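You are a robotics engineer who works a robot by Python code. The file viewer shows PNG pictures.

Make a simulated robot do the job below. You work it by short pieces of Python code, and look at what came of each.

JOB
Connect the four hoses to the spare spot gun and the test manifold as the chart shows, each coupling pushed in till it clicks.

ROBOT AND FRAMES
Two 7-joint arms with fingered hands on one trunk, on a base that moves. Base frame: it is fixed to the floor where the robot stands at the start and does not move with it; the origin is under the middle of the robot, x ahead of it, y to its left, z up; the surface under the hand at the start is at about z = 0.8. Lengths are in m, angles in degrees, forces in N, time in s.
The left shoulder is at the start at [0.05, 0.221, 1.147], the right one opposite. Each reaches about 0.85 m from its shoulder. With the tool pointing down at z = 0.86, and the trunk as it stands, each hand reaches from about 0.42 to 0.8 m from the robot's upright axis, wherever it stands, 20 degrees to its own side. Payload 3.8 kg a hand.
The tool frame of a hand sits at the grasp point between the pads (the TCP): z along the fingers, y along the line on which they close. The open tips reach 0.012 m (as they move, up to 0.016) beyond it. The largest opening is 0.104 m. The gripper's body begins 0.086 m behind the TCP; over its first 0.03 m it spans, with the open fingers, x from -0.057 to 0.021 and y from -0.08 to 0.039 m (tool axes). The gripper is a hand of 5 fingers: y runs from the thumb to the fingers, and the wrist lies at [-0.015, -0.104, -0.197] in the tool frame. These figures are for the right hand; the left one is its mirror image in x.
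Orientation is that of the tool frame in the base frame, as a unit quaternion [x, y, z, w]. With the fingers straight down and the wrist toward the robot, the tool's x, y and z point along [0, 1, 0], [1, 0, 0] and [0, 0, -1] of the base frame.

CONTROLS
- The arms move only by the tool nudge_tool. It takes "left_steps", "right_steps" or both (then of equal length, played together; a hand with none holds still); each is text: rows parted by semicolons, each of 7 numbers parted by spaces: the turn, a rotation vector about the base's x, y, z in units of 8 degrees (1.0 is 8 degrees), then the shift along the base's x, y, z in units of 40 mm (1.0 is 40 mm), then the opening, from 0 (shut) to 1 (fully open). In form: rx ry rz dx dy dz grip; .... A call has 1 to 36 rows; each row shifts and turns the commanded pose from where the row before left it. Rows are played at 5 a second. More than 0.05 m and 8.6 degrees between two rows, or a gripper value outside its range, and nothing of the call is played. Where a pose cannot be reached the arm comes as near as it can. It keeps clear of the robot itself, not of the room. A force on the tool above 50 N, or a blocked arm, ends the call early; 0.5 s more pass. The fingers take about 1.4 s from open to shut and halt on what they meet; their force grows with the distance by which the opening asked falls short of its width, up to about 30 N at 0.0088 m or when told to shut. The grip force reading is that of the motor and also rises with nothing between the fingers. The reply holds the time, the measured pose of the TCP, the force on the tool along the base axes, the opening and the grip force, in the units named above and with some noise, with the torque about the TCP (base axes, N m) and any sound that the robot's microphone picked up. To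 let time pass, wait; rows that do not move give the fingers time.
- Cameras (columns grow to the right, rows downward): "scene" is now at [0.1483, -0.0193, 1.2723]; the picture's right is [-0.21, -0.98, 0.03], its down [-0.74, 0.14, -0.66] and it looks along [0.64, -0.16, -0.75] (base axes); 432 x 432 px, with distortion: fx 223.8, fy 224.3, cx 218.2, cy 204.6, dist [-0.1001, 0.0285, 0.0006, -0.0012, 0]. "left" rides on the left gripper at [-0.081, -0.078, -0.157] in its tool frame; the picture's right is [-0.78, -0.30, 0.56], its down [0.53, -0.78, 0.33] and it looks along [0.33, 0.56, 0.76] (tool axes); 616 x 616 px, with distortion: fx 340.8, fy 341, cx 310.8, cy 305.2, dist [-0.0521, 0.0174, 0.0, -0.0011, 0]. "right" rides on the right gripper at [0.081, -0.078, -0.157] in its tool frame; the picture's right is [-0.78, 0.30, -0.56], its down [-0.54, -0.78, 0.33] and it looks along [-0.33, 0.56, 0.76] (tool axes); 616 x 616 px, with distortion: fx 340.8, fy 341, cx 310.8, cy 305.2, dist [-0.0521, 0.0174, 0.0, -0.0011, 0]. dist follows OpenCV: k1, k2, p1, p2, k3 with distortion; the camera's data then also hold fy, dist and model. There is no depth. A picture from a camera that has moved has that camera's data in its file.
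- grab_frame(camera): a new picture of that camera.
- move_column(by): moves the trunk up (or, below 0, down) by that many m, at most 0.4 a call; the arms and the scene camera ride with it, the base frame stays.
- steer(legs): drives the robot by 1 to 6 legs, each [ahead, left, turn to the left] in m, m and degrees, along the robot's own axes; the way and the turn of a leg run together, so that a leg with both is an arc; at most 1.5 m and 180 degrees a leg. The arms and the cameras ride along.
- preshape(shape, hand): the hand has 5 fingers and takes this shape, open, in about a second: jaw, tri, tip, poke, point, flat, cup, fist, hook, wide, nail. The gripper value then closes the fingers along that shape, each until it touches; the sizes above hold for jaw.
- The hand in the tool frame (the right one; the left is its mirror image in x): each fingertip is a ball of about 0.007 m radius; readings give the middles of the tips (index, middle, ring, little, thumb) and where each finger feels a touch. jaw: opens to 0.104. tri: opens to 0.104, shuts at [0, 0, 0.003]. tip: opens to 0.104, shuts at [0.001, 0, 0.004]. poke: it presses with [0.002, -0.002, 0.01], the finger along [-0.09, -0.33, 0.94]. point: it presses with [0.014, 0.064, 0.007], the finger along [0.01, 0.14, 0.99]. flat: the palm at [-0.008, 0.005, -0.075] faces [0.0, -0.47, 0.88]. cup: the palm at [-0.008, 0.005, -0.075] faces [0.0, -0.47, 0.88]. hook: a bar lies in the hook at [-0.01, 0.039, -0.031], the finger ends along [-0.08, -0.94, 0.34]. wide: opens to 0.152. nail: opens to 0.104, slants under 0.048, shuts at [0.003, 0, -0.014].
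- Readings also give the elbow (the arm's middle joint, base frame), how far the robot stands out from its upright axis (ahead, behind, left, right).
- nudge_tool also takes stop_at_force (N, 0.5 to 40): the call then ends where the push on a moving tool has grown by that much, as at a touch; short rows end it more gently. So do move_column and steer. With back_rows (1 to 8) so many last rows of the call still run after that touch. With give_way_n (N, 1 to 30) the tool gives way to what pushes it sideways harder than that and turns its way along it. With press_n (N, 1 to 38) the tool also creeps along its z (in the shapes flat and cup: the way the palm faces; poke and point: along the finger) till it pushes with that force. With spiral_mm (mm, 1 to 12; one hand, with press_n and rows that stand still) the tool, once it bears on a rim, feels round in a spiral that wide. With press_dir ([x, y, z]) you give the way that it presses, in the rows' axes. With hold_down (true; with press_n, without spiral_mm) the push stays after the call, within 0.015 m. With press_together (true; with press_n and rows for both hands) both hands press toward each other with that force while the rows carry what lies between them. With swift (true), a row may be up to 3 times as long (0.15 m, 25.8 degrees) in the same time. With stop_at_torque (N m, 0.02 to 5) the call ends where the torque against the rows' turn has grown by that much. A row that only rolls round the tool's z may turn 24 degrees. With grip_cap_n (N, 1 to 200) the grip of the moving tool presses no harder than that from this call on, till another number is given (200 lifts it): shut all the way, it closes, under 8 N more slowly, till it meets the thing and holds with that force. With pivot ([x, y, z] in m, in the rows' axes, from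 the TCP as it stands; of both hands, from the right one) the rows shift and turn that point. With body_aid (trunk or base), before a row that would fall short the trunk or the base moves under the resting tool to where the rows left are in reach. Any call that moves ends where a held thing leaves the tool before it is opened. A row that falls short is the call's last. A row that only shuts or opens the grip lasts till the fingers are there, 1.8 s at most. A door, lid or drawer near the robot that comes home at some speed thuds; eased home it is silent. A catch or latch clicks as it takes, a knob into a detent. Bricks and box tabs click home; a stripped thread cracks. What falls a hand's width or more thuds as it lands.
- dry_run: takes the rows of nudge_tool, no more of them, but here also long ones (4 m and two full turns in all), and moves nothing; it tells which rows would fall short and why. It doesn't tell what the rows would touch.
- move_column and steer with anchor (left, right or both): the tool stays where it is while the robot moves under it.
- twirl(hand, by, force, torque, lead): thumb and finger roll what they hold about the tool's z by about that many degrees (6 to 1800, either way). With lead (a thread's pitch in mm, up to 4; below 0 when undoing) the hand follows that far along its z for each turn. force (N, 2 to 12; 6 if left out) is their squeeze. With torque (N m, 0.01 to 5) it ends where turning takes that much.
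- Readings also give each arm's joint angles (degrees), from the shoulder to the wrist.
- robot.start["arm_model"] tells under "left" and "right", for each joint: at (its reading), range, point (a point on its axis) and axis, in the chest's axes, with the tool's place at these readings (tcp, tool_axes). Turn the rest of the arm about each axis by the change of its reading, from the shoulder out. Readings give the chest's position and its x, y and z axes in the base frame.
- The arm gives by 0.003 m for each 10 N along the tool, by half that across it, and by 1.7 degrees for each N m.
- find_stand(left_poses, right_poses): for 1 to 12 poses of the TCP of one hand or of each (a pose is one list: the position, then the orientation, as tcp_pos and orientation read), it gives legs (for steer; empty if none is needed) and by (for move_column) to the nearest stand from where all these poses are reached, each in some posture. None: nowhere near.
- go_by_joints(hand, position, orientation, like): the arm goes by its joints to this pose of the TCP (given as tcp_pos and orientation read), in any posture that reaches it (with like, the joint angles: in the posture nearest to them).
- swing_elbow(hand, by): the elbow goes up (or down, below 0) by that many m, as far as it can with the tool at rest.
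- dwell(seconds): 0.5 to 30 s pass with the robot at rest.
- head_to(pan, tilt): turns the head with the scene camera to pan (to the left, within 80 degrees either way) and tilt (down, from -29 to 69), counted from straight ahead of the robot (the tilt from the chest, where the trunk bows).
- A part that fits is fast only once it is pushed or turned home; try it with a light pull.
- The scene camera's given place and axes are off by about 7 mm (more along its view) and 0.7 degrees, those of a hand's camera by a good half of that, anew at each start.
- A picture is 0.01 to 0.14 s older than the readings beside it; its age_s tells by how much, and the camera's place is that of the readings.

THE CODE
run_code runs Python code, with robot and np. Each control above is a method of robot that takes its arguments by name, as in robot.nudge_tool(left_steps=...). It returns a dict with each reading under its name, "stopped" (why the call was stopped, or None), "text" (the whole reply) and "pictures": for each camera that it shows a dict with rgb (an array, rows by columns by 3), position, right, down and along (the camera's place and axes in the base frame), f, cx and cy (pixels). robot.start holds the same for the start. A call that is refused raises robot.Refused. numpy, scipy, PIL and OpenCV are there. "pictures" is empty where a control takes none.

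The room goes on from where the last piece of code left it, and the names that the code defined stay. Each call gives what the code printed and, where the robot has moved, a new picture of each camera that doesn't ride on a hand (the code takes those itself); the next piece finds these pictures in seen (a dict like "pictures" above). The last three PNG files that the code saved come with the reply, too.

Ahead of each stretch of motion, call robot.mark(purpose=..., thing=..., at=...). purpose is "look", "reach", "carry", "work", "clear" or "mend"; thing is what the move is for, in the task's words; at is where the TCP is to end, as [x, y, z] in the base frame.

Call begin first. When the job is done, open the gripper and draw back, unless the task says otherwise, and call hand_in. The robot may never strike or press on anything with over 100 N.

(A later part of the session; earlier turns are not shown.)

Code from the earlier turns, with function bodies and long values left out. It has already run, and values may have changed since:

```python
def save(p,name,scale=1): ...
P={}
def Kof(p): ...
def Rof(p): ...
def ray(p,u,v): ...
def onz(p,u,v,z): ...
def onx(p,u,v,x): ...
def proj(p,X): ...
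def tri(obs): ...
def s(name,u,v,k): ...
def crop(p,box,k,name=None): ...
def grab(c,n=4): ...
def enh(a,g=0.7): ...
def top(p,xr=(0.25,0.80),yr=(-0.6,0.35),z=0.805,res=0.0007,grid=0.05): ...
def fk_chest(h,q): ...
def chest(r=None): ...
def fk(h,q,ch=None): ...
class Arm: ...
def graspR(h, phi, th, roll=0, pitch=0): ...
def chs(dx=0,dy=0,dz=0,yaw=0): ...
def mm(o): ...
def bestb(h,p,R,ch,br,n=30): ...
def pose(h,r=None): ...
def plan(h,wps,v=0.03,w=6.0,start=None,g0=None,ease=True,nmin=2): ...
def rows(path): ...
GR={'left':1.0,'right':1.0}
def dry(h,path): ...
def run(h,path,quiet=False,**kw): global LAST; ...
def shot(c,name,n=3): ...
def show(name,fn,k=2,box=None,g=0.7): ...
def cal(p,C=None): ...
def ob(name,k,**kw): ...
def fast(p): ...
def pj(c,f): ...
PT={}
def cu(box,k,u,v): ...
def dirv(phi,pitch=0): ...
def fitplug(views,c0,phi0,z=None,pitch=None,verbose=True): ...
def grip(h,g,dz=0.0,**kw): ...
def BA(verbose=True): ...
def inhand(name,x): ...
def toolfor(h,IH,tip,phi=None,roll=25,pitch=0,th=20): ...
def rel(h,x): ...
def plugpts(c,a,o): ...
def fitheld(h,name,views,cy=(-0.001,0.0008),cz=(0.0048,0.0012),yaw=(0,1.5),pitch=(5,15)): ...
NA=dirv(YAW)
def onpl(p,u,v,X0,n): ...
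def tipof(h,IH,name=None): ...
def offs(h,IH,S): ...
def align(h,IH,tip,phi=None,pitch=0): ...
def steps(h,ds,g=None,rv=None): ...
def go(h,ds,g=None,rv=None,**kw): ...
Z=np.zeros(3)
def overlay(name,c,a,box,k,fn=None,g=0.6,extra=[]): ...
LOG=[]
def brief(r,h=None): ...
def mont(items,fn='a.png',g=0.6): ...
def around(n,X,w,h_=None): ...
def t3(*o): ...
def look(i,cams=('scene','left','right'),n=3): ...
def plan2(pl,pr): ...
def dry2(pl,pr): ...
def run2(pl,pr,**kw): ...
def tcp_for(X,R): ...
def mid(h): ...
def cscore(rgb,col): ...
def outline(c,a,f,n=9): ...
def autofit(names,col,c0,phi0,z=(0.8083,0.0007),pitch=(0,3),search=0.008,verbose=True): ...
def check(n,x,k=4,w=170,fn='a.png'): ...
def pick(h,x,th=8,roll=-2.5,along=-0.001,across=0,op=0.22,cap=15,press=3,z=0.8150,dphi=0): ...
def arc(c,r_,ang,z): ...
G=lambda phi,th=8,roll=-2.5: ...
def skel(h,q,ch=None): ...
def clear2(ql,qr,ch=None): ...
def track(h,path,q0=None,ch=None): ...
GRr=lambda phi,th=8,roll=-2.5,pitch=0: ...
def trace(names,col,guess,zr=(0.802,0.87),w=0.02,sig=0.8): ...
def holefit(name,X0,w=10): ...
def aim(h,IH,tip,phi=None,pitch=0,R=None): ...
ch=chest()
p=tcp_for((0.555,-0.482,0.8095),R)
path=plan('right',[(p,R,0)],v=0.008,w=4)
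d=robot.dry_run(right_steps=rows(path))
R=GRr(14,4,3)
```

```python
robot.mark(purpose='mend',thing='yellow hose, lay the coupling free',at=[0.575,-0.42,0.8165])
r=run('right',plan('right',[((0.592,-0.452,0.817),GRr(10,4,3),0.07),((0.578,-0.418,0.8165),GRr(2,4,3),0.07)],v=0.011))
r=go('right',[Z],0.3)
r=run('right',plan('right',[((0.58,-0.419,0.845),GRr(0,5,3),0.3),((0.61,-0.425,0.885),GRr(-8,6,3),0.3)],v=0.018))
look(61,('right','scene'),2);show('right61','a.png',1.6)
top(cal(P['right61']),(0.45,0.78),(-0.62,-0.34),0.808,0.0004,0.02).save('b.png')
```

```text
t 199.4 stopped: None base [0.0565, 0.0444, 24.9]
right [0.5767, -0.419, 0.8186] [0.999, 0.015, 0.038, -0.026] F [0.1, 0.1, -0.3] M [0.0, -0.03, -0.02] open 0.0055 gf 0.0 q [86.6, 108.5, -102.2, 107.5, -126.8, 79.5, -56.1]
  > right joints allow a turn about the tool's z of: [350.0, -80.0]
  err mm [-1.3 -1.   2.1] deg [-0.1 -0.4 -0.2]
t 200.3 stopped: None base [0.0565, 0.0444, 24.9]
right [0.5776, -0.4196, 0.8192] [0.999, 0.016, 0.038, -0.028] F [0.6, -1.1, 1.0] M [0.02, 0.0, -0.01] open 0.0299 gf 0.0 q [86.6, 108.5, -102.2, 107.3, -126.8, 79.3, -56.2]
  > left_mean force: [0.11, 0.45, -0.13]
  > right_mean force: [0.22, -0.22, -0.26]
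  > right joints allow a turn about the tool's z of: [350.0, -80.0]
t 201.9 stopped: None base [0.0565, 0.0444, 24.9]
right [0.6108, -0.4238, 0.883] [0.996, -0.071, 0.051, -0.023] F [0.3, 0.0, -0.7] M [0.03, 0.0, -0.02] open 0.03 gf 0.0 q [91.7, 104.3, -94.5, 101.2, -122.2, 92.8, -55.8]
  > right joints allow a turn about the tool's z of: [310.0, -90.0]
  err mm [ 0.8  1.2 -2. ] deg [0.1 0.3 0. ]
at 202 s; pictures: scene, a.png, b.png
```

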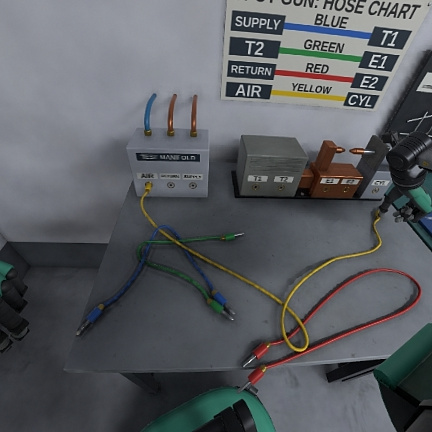

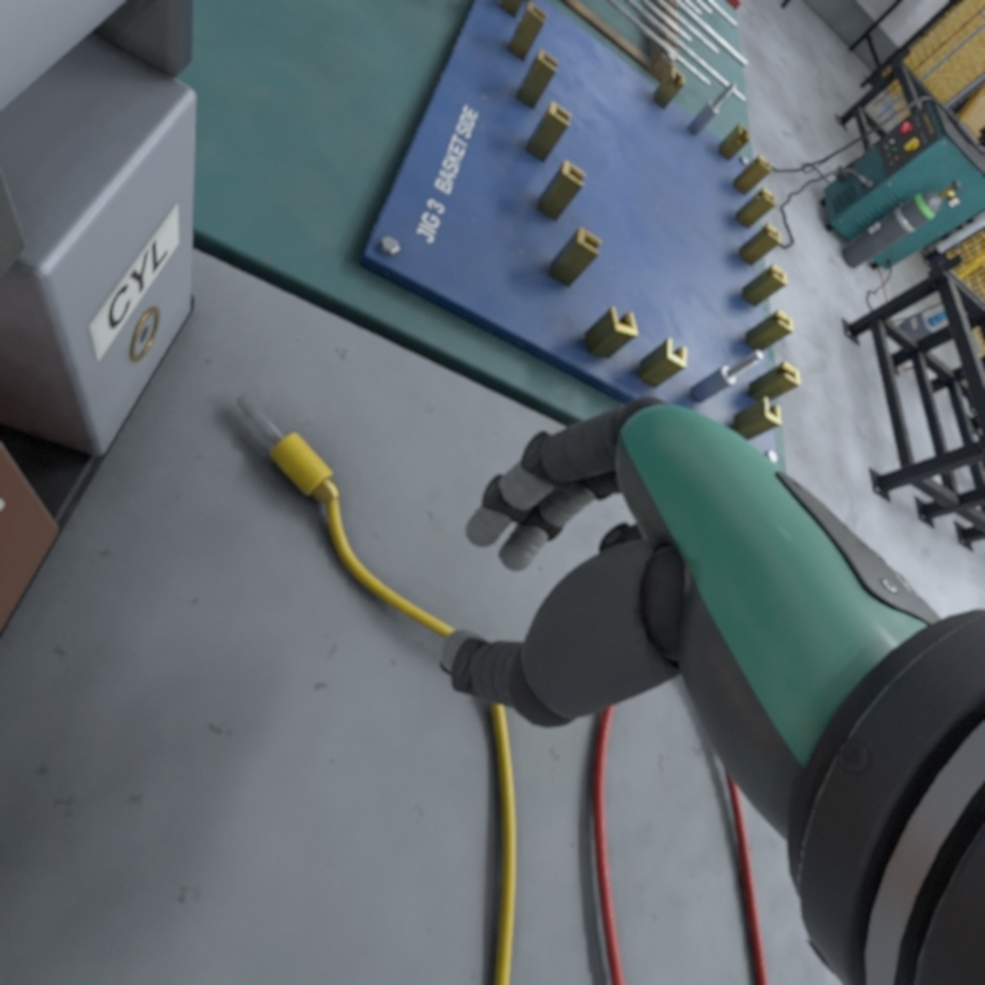

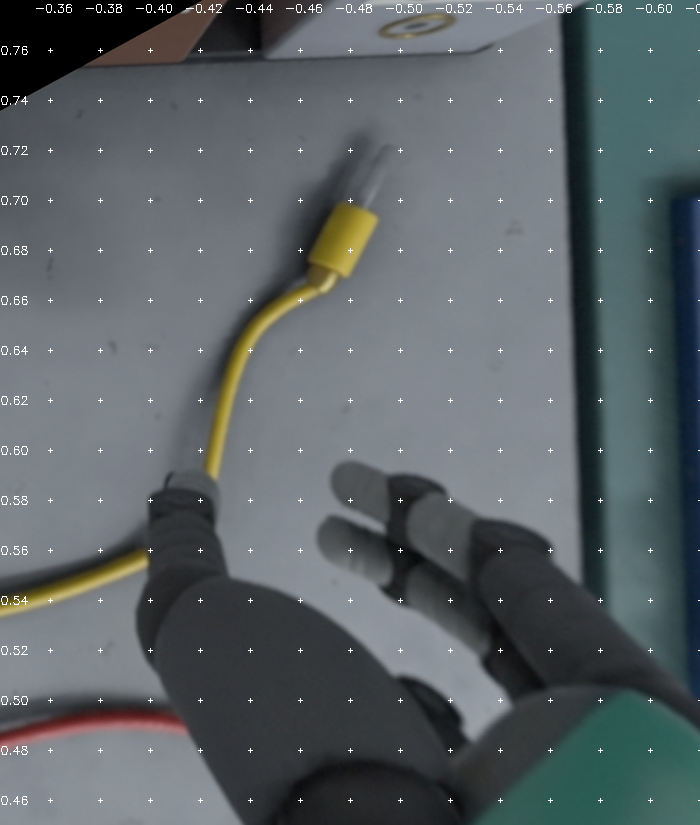

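```python
xy2=autofit(['right61','scene61'],'yellow',(0.683,-0.477,0.8085),-25,z=(0.8085,0.001),pitch=(0,4),search=0.006)
robot.mark(purpose='reach',thing='yellow hose, free coupling',at=[float(xy2[0]),float(xy2[1]),0.85])
r=robot.preshape(shape='nail',hand='right');GR['right']=1;brief(r,'right');print(r['right_fingertips'])
R=GRr(xy2[3],0,0)
path=plan('right',[((xy2[0]-0.004,xy2[1]+0.002,0.842),R,0.25)],v=0.014,w=4)
d=robot.dry_run(right_steps=rows(path));print(len(path),d['text'][:300])
if 'every row is in reach' in d['text']:
    r=run('right',path);print(r['right_fingertips'])
    look(62,('right','scene'),3);show('right62','a.png',1.6);mont([('right62',(230,270,420,450),5)],'b.png',g=0.5);mont([('scene62',(340,130,432,240),8)],'c.png')
```

```text
auto [ 0.6845 -0.476   0.8077] phi -22.4 pitch 3.1 score 36.5
t 202.8 stopped: None base [0.0565, 0.0444, 24.9]
right [0.6104, -0.4236, 0.8829] [0.996, -0.071, 0.05, -0.022] F [0.4, -0.1, 1.1] M [0.01, 0.0, 0.01] open 0.0991 gf 0.1 q [91.6, 104.3, -94.6, 101.3, -122.3, 92.8, -55.8]
[[0.0018, 0.0581, 0.0016], [-0.0081, -0.003, -0.0436], [-0.025, -0.0077, -0.0559], [-0.0367, -0.0082, -0.0624], [0.0002, -0.0586, 0.0021]]
10 every row is in reach
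right fingertips at the last pose, as now bent (base frame): [[0.659, -0.529, 0.84], [0.673, -0.468, 0.884], [0.66, -0.458, 0.896], [0.649, -0.453, 0.903], [0.703, -0.42, 0.839]]
t 205.1 stopped: None base [0.0565, 0.0444, 24.9]
right [0.6809, -0.4758, 0.843] [0.981, -0.196, 0.002, -0.001] F [-0.8, 0.6, 0.6] M [0.01, 0.0, 0.01] open 0.0299 gf 5.4 q [86.9, 79.4, -96.2, 57.9, -115.4, 91.3, -60.7]
  > right joints allow a turn about the tool's z of: [20.0, -100.0]
  err mm [ 0.4 -1.8  1. ] deg [ 0.1 -0.2 -0.2]
[[0.0023, 0.0214, -0.0131], [-0.0092, -0.0043, -0.0473], [-0.025, -0.0077, -0.0559], [-0.0371, -0.0082, -0.0618], [0.0012, -0.0233, -0.0146]]
at 205 s; pictures: scene, a.png, b.png, c.png
```

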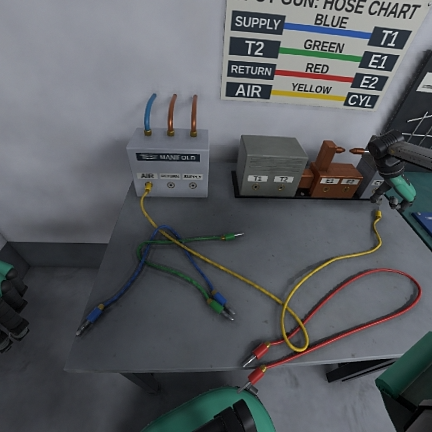

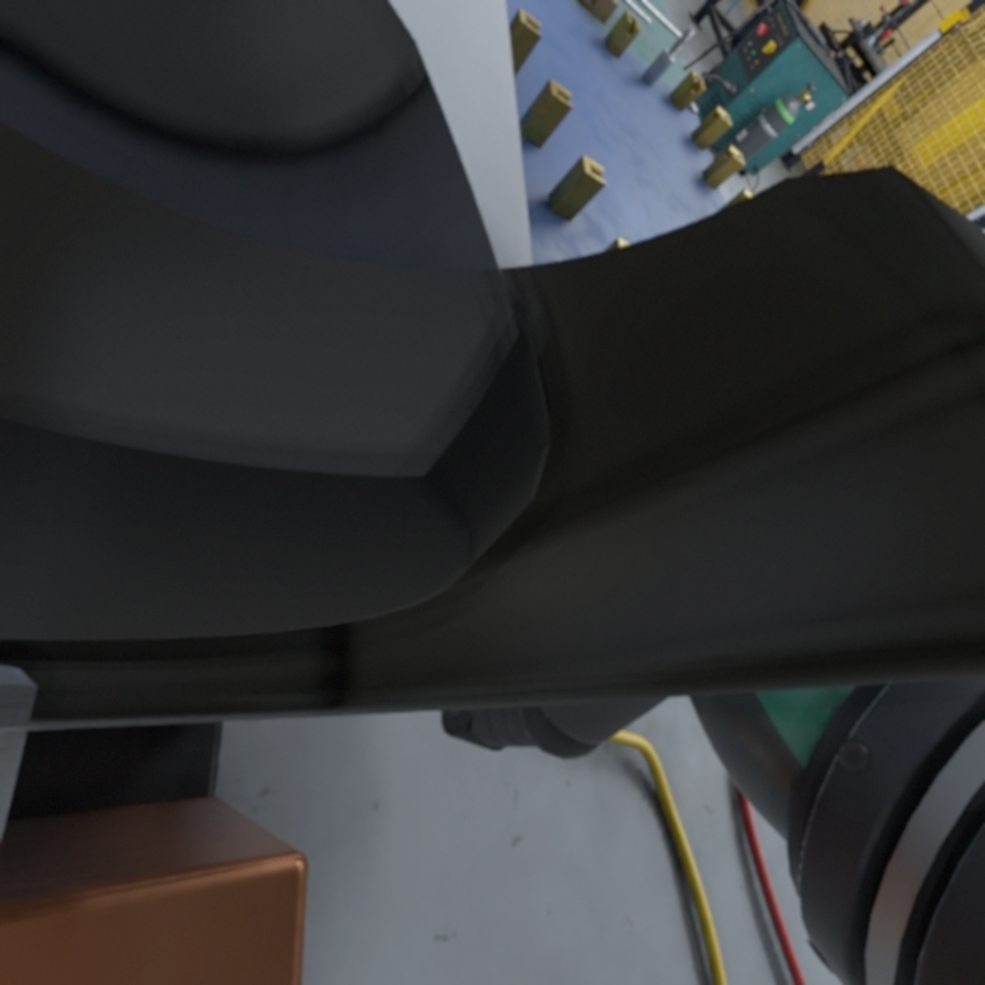

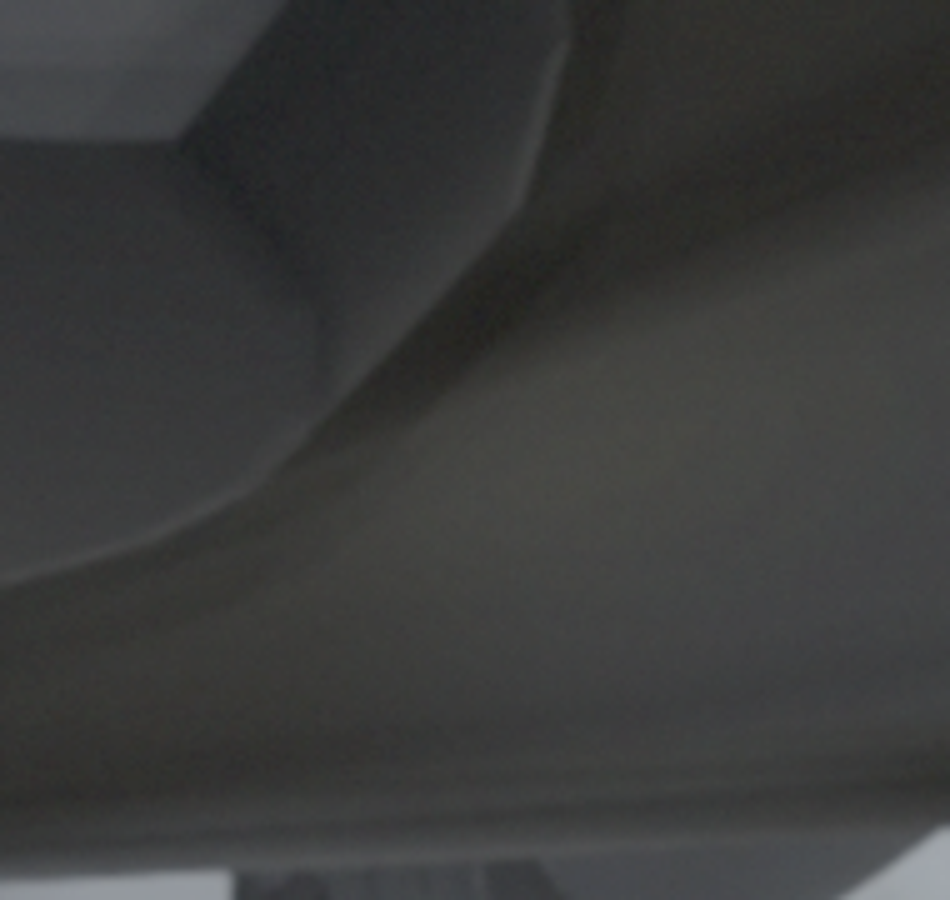

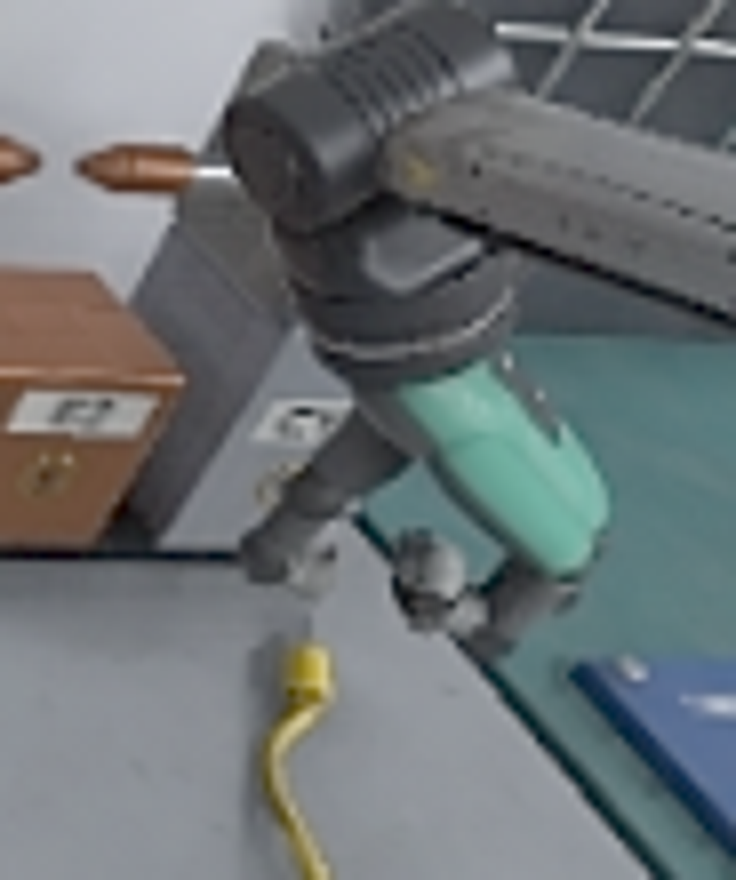

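```python
show('right51','a.png',2.4,(0,0,400,360));show('right61','b.png',3,(0,0,200,320))
mont([('scene61',(320,120,420,215),9)],'c.png')
print(LOG[-1][:900])
```

```text
time_s: 205.1
left_tcp_pos: [0.3021, 0.3605, 0.9192]
left_orientation: [0.992, -0.106, -0.073, 0.015]
left_contact_force: [-0.2, 0.3, -0.4]
left_moment: [-0.02, 0.02, -0.01]
left_opening: 0.0278
left_grasp_force: 0.0
left_shape: tri
left_fingertips: [[-0.0089, 0.0197, 0.0039], [0.008, 0.0199, 0.0044], [0.0253, -0.0066, -0.0555], [0.0368, -0.0076, -0.0623], [-0.0005, -0.0207, 0.0016]]
left_joint angles: [80.0, 62.0, -74.7, 109.3, 121.9, -91.9, -76.8]
left_elbow: [0.0477, 0.5523, 1.1038]
right_tcp_pos: [0.6809, -0.4758, 0.843]
right_orientation: [0.981, -0.196, 0.002, -0.001]
right_contact_force: [-0.8, 0.6, 0.6]
right_moment: [0.01, 0.0, 0.01]
right_opening: 0.0299
right_grasp_force: 5.4
right_shape: nail
right_fingertips: [[0.0023, 0.0214, -0.0131], [-0.0092, -0.0043, -0.0473], [-0.025, -0.0077, -0.0559], [-0.0371, -0.0082, -0.0618], [0.0012, -0.0233, -0.0146]]
right_joint angles: [86.9,
at 205 s; pictures: a.png, b.png, c.png
```

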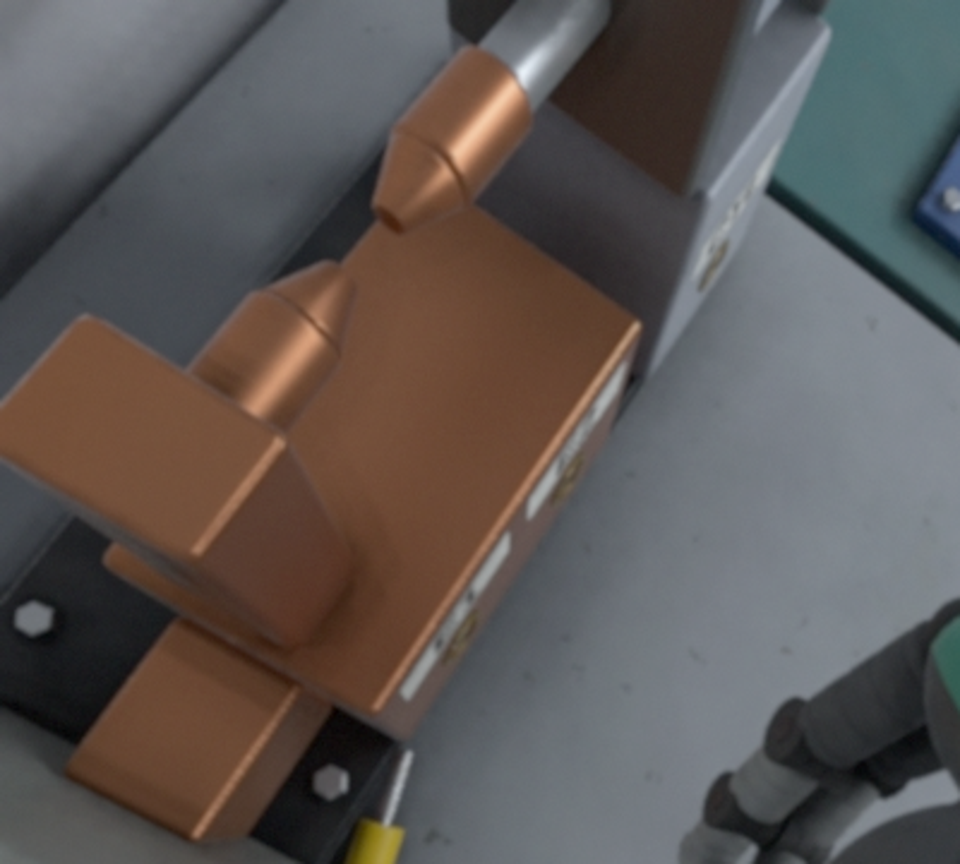

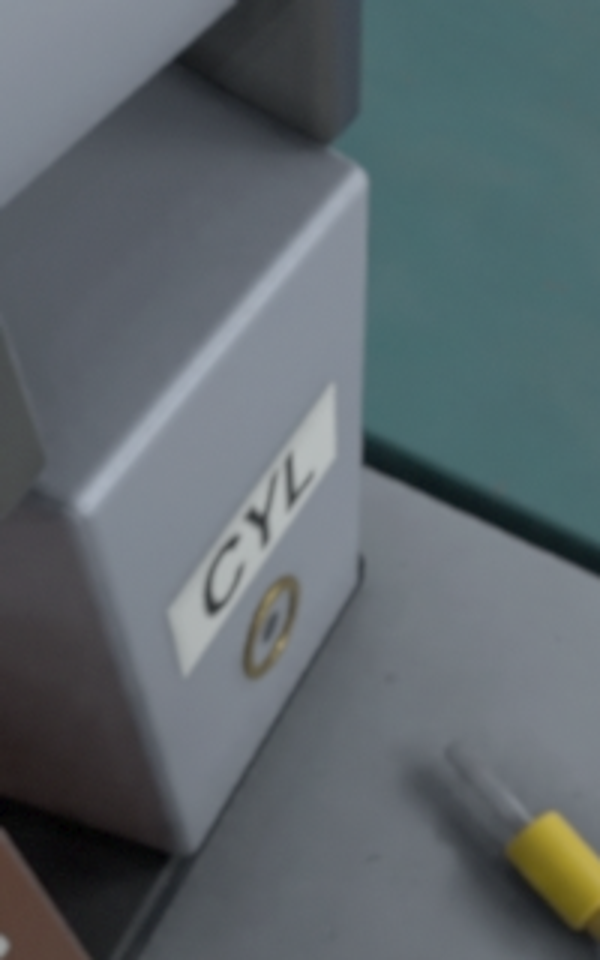

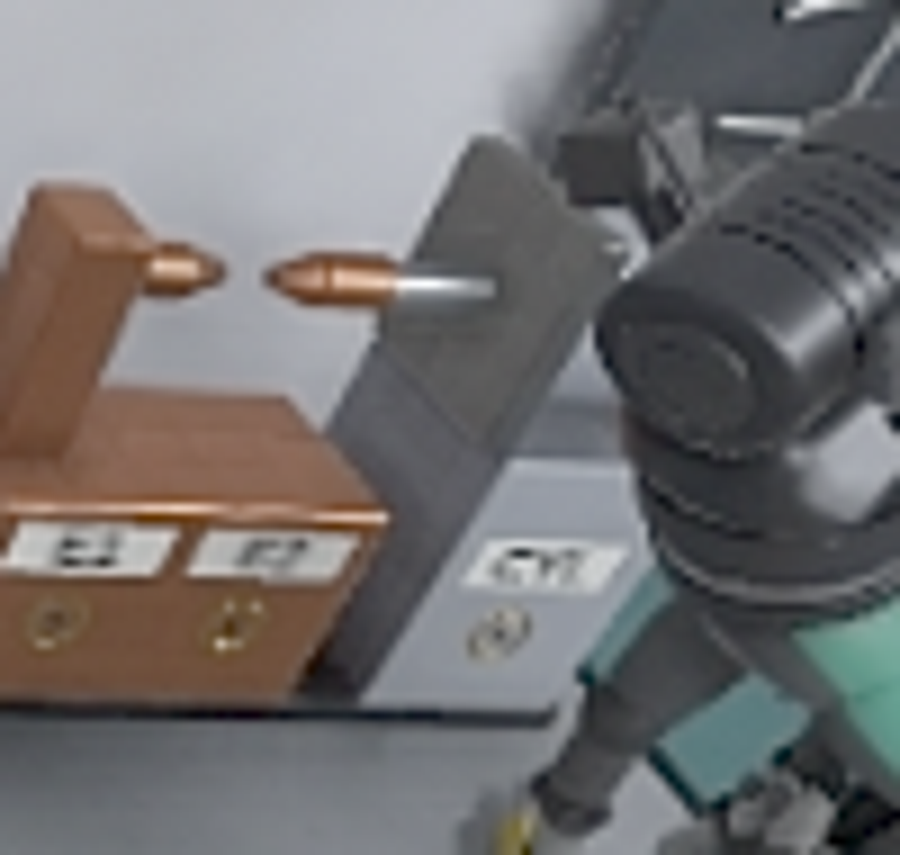

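```python
robot.mark(purpose='mend',thing='hand camera clear of the spot gun',at=[0.674,-0.473,0.832])
R=GRr(xy2[3],15,0)
r=run('right',plan('right',[((0.680,-0.475,0.83),R,0.25)],v=0.014,w=4));print(r['right_fingertips'])
look(63,('right','scene'),3);show('right63','a.png',1.6);mont([('right63',(230,270,420,450),5)],'b.png',g=0.5);mont([('scene63',(340,130,432,240),8)],'c.png')
```

```text
t 206.5 stopped: None base [0.0565, 0.0444, 24.9]
right [0.6789, -0.4738, 0.8295] [0.972, -0.193, 0.129, 0.025] F [0.6, 0.7, 0.6] M [-0.01, -0.02, 0.0] open 0.0258 gf 0.1 q [84.0, 88.2, -97.5, 75.8, -123.2, 82.9, -41.1]
  > right joints allow a turn about the tool's z of: [60.0, -190.0]
  err mm [-1.1  1.2 -0.5] deg [ 0.  -0.1 -0. ]
[[0.0027, 0.019, -0.0136], [-0.0092, -0.0043, -0.0473], [-0.025, -0.0077, -0.0559], [-0.0355, -0.0082, -0.0619], [0.002, -0.02, -0.0153]]
at 207 s; pictures: scene, a.png, b.png, c.png
```

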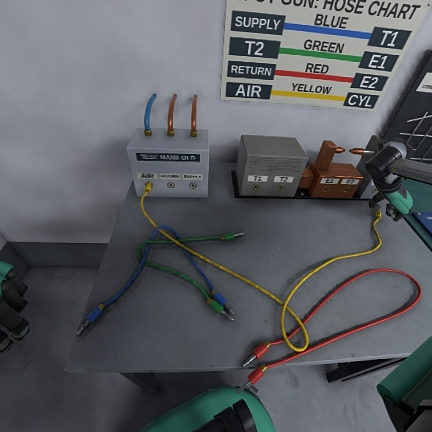

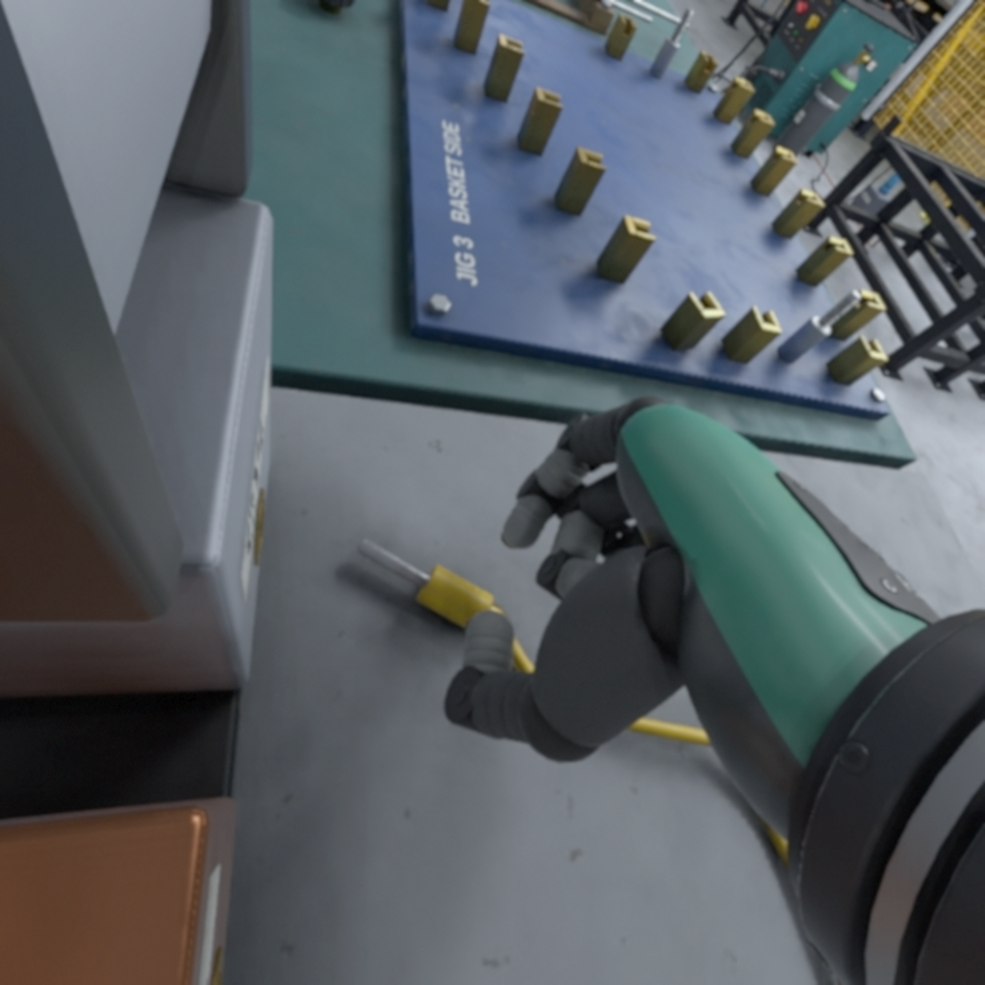

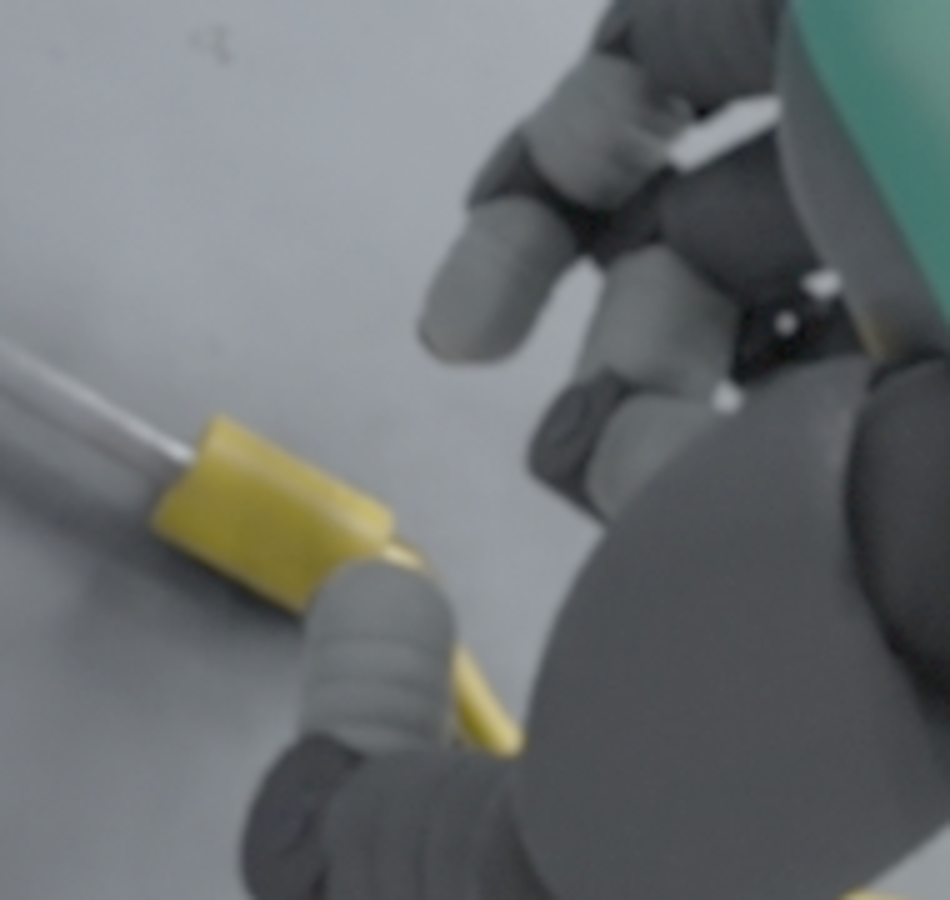

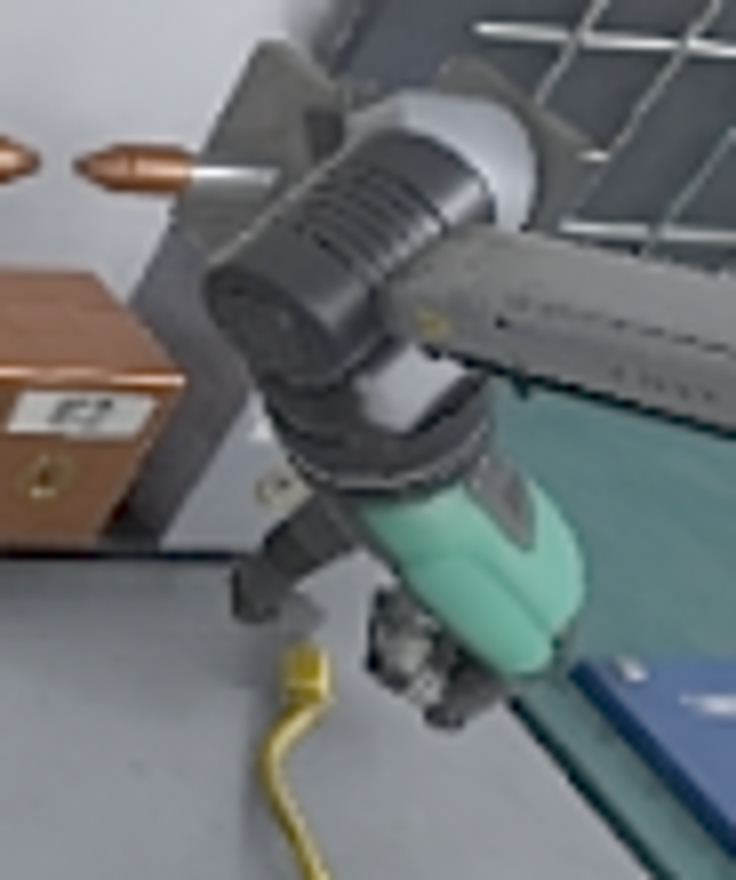

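```python
xy2=autofit(['right61','right63'],'yellow',xy2[:3],xy2[3],z=(0.8083,0.0007),pitch=(0,3),search=0.002)
R=GRr(xy2[3],13,-2);M=np.array([0.0023,-0.0005,-0.0145])
tg=np.array([xy2[0],xy2[1],0.8105])-R@M
robot.mark(purpose='reach',thing='yellow hose, free coupling',at=tg.tolist())
r=run('right',plan('right',[(tg+[0,0,0.012],R,0.25),(tg,R,0.25)],v=0.006,w=3),stop_at_force=3);rel('right',xy2)
e=tg-pose('right')[0];e[2]=0
r=robot.nudge_tool(right_steps=steps('right',[e],0.25)+'; '+steps('right',[Z],0.25),press_n=3,press_dir=[0,0,-1]);brief(r,'right');rel('right',xy2)
shot('right','right64',2);mont([('right64',(200,270,420,470),4)],'b.png',g=0.5)
```

```text
auto [ 0.6851 -0.4757  0.8074] phi -24.5 pitch 3.1 score 28.8
t 208.6 stopped: None base [0.0565, 0.0444, 24.9]
right [0.6847, -0.4783, 0.7938] [0.972, -0.206, 0.106, 0.042] F [0.0, -0.5, 0.2] M [0.04, -0.01, -0.01] open 0.0258 gf 0.1 q [80.2, 81.2, -99.1, 65.9, -120.6, 80.7, -41.5]
  > right joints allow a turn about the tool's z of: [40.0, -110.0]
  err mm [-0.9 -1.3 -2.1] deg [-0.1  0.2  0.3]
tips along/across/up [[0.4, -21.0, 0.9], [-18.8, 3.4, 30.2], [-0.8, 18.0, 1.0]]
t 209.4 stopped: None base [0.0565, 0.0444, 24.9]
right [0.6856, -0.4778, 0.7944] [0.972, -0.206, 0.106, 0.041] F [0.6, 0.0, 2.4] M [0.08, 0.01, 0.02] open 0.0267 gf 0.1 q [80.1, 80.8, -99.0, 65.6, -120.5, 80.7, -41.4]
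  > right_touch: [-, [-0.0082, -0.0002, -0.0236], -, -, [-0.0018, -0.0227, -0.0092]]
  > right joints allow a turn about the tool's z of: [40.0, -110.0]
tips along/across/up [[1.0, -20.2, 1.5], [-18.2, 4.1, 30.9], [-0.1, 19.8, 0.7]]
at 210 s; pictures: scene, b.png
```

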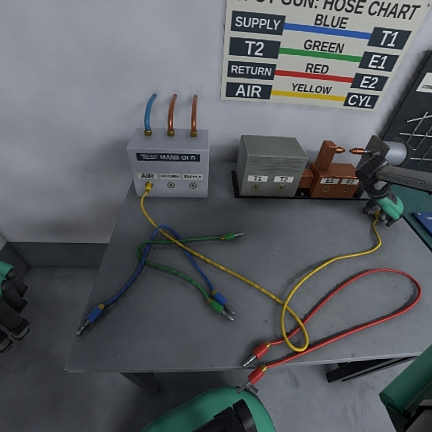

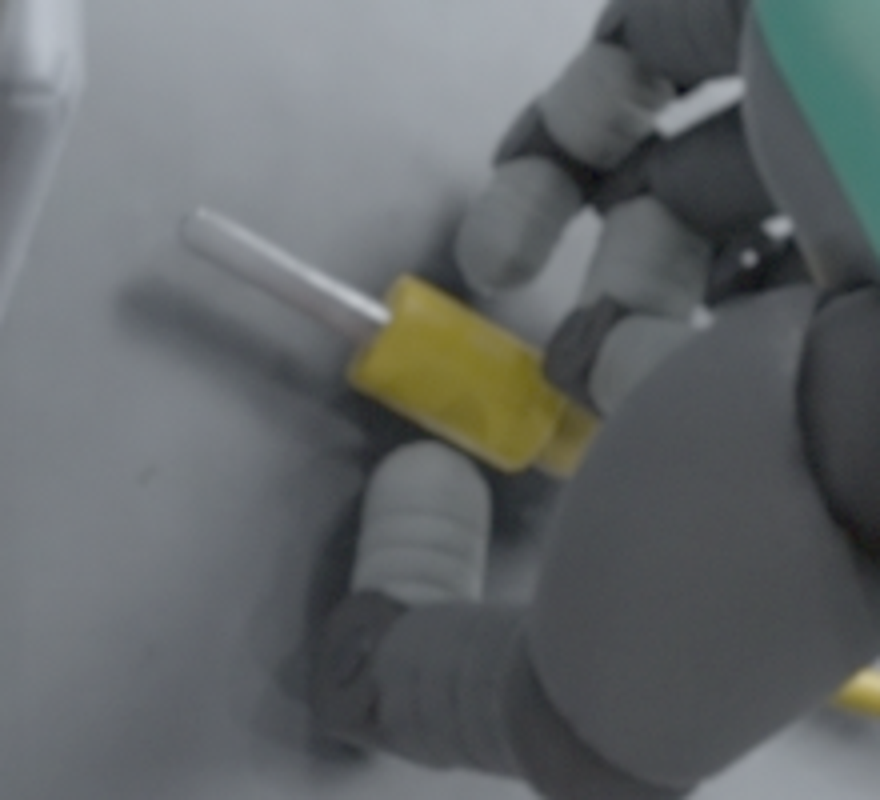

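```python
r=robot.nudge_tool(right_steps=steps('right',[Z],0)+'; '+steps('right',[Z],0),grip_cap_n=10,press_n=3,press_dir=[0,0,-1]);GR['right']=0;brief(r,'right');rel('right',xy2);print(r['right_fingertips'])
shot('right','right65',1)
tp,tR=pose('right');m=mid('right');IH=(tR.T@(m-tp),tR.T@dirv(xy2[3],0))
p,R=toolfor('right',IH,PT['CYL']-NA*0.022,roll=10,th=13)
robot.mark(purpose='carry',thing='yellow hose coupling to CYL',at=p.tolist())
r=run('right',plan('right',[(tp+[0,0,0.012],tR,0),(p,R,0)],v=0.009,w=5));print(r['right_fingertips'])
shot('right','right66',1)
mont([('right65',(200,270,420,470),3),('right66',(170,240,420,470),3)],'b.png',g=0.5)
```

```text
t 211.6 stopped: None base [0.0565, 0.0444, 24.9]
right [0.687, -0.4771, 0.7932] [0.972, -0.207, 0.105, 0.042] F [-0.7, -0.7, 3.4] M [-0.01, -0.01, -0.02] open 0.0104 gf 9.8 q [80.0, 80.7, -99.1, 65.4, -120.5, 80.6, -41.3]
  > left_mean force: [0.18, 0.36, 0.08]
  > right_mean force: [0.24, 0.25, 1.87]
  > right_touch: [[0.003, 0.0068, -0.0135], -, -, -, [0.0026, -0.0093, -0.0148]]
  > right joints allow a turn about the tool's z of: [40.0, -110.0]
tips along/across/up [[2.5, -11.7, 0.6], [-19.1, 5.5, 36.4], [1.7, 14.0, 1.5]]
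[[0.0033, 0.0118, -0.014], [-0.0096, -0.0041, -0.0543], [-0.0246, -0.0067, -0.061], [-0.0364, -0.0073, -0.0673], [0.003, -0.0139, -0.016]]
t 213.7 stopped: None base [0.0565, 0.0444, 24.9]
right [0.6931, -0.4857, 0.8315] [0.99, 0.007, 0.112, -0.085] F [-0.3, -0.4, -0.9] M [-0.01, -0.01, -0.03] open 0.0104 gf 10.3 q [82.3, 95.8, -94.8, 75.2, -114.4, 63.0, -70.9]
  > right_touch: [[0.0043, 0.0063, -0.0136], -, -, -, [0.0034, -0.0087, -0.0149]]
  > right joints allow a turn about the tool's z of: [50.0, -50.0]
  err mm [-0.5 -1.5 -1.2] deg [-0.4 -0.2 -0.4]
[[0.0033, 0.0119, -0.0138], [-0.0087, -0.0021, -0.0584], [-0.0247, -0.0038, -0.0645], [-0.0367, -0.0067, -0.0714], [0.003, -0.0139, -0.016]]
at 214 s; pictures: scene, b.png
```

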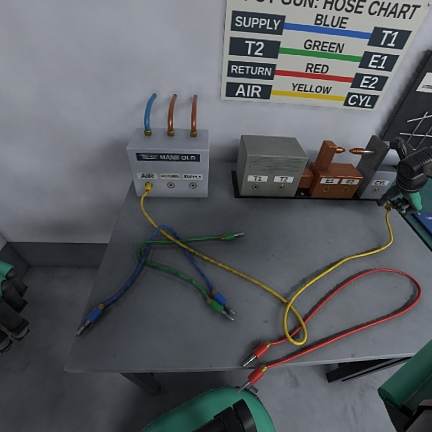

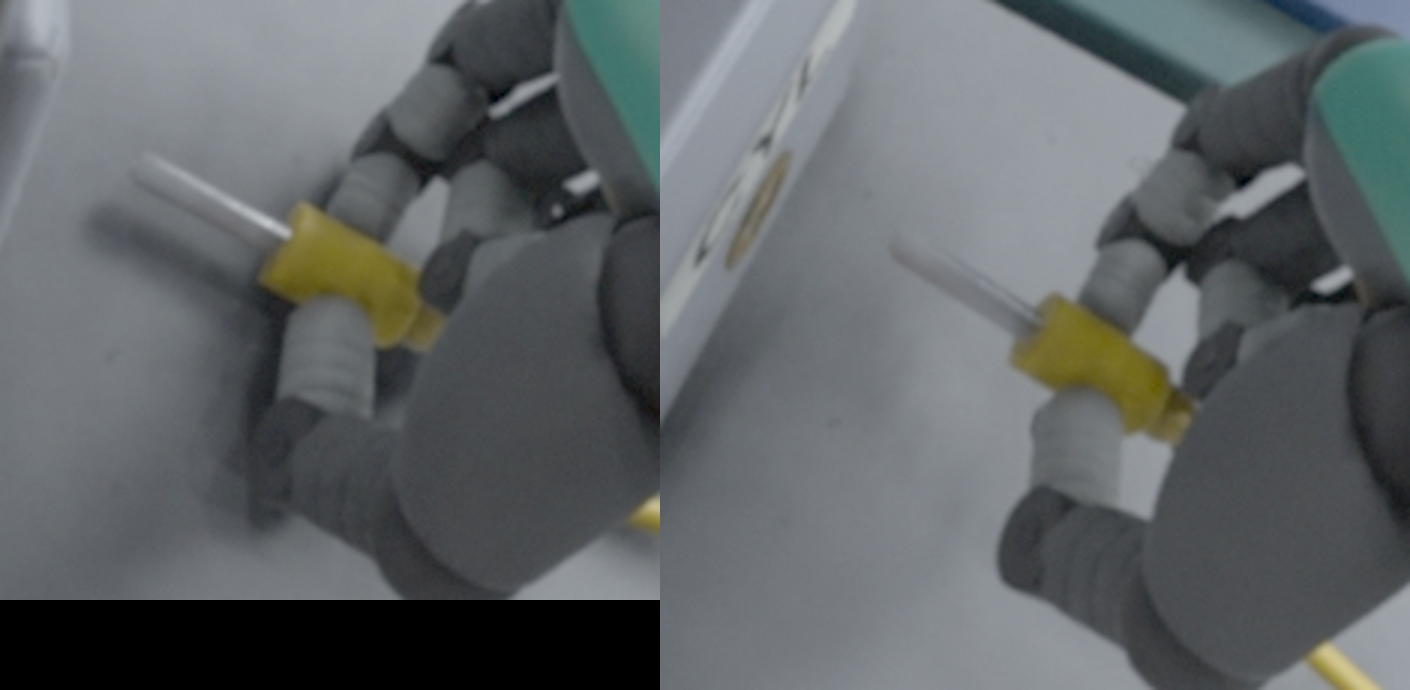

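```python
shot('right','right67',1);shot('scene','scene67',1)
def heldfit(h,name,col,IH0,zs=0.0008):
    tp,tR=P[name]['tool'];c=tp+tR@IH0[0];a=tR@IH0[1]
    x=autofit([name],col,c,np.degrees(np.arctan2(a[1],a[0])),z=(c[2],zs),pitch=(np.degrees(np.arcsin(a[2])),8),search=0.0)
    return x,inhand(name,x)
IH0=(np.array([0.002,-0.001,-0.0145]),IH[1])
for n in ('right65','right66','right67'): x_,IHn=heldfit('right',n,'yellow',IH0)
offs('right',IHn,'CYL')
overlay('right67',x_[:3],dirv(*x_[3:]),(170,260,370,410),6,'a.png',extra=[])
mont([(n,(230,300,370,400),4) for n in ('right65','right66','right67')],'b.png',g=0.5)
```

```text
auto [ 0.6881 -0.4765  0.8074] phi -30.9 pitch -7.7 score 15.8
in hand centre [  3.9  -0.5 -13.7] axis [0.9296 0.1085 0.3521] tip [44.1  4.2  1.5]
auto [ 0.6917 -0.4874  0.8454] phi -8.3 pitch -6.6 score 13.1
in hand centre [  1.8  -0.6 -13.9] axis [0.9331 0.1929 0.3035] tip [42.1  7.7 -0.8]
auto [ 0.6917 -0.4874  0.8454] phi -13.0 pitch -4.8 score 13.3
in hand centre [  1.8  -0.6 -13.9] axis [0.9288 0.2667 0.2571] tip [41.9 10.9 -2.8]
tip vs socket: along -25.4 left -12.8 up -6.3  yaw -15.1 pitch -4.8
at 218 s; pictures: a.png, b.png
```

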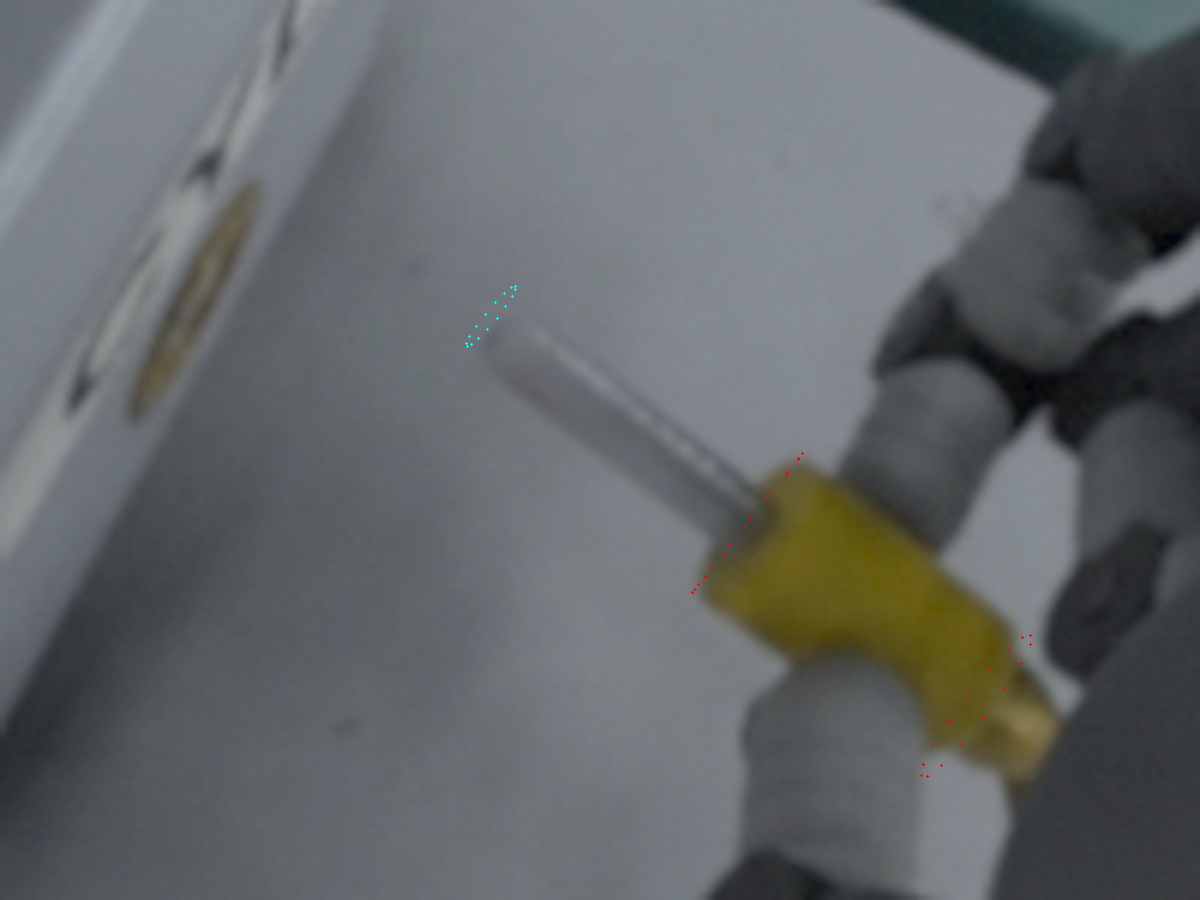

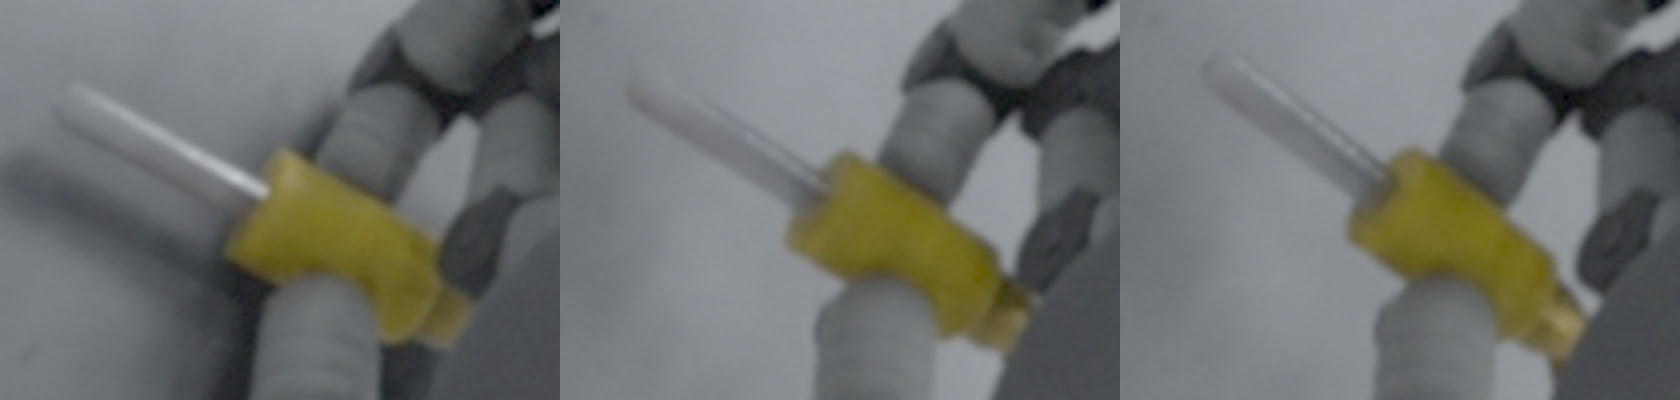

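```python
shot('right','right68',1)
robot.mark(purpose='carry',thing='yellow hose coupling to CYL',at=pose('right')[0].tolist())
r=go('right',[Z]*5,0,grip_cap_n=22);print(r['right_fingertips'])
shot('right','right69',1);shot('scene','scene69',1)
mont([(n,(230,290,370,400),4) for n in ('right67','right68','right69')],'b.png',g=0.5)
mont([('scene69',(360,180,410,225),16)],'a.png',g=0.6)
```

```text
t 222.7 stopped: None base [0.0565, 0.0444, 24.9]
right [0.6931, -0.4856, 0.8314] [0.99, 0.007, 0.112, -0.085] F [-0.7, 1.1, -0.6] M [0.01, 0.04, -0.04] open 0.0087 gf 22.3 q [82.3, 95.8, -94.8, 75.2, -114.4, 63.0, -70.8]
  > left_mean force: [-0.1, 0.06, 0.17]
  > right_mean force: [-0.42, 0.3, 0.03]
  > right_touch: [[0.005, 0.0074, -0.0137], -, -, -, [0.0032, -0.0084, -0.0143]]
  > right joints allow a turn about the tool's z of: [50.0, -50.0]
[[0.0041, 0.0105, -0.0139], [-0.0087, -0.0021, -0.0584], [-0.0251, -0.0039, -0.0663], [-0.0367, -0.0067, -0.0714], [0.0029, -0.0135, -0.015]]
at 224 s; pictures: scene, b.png, a.png
```

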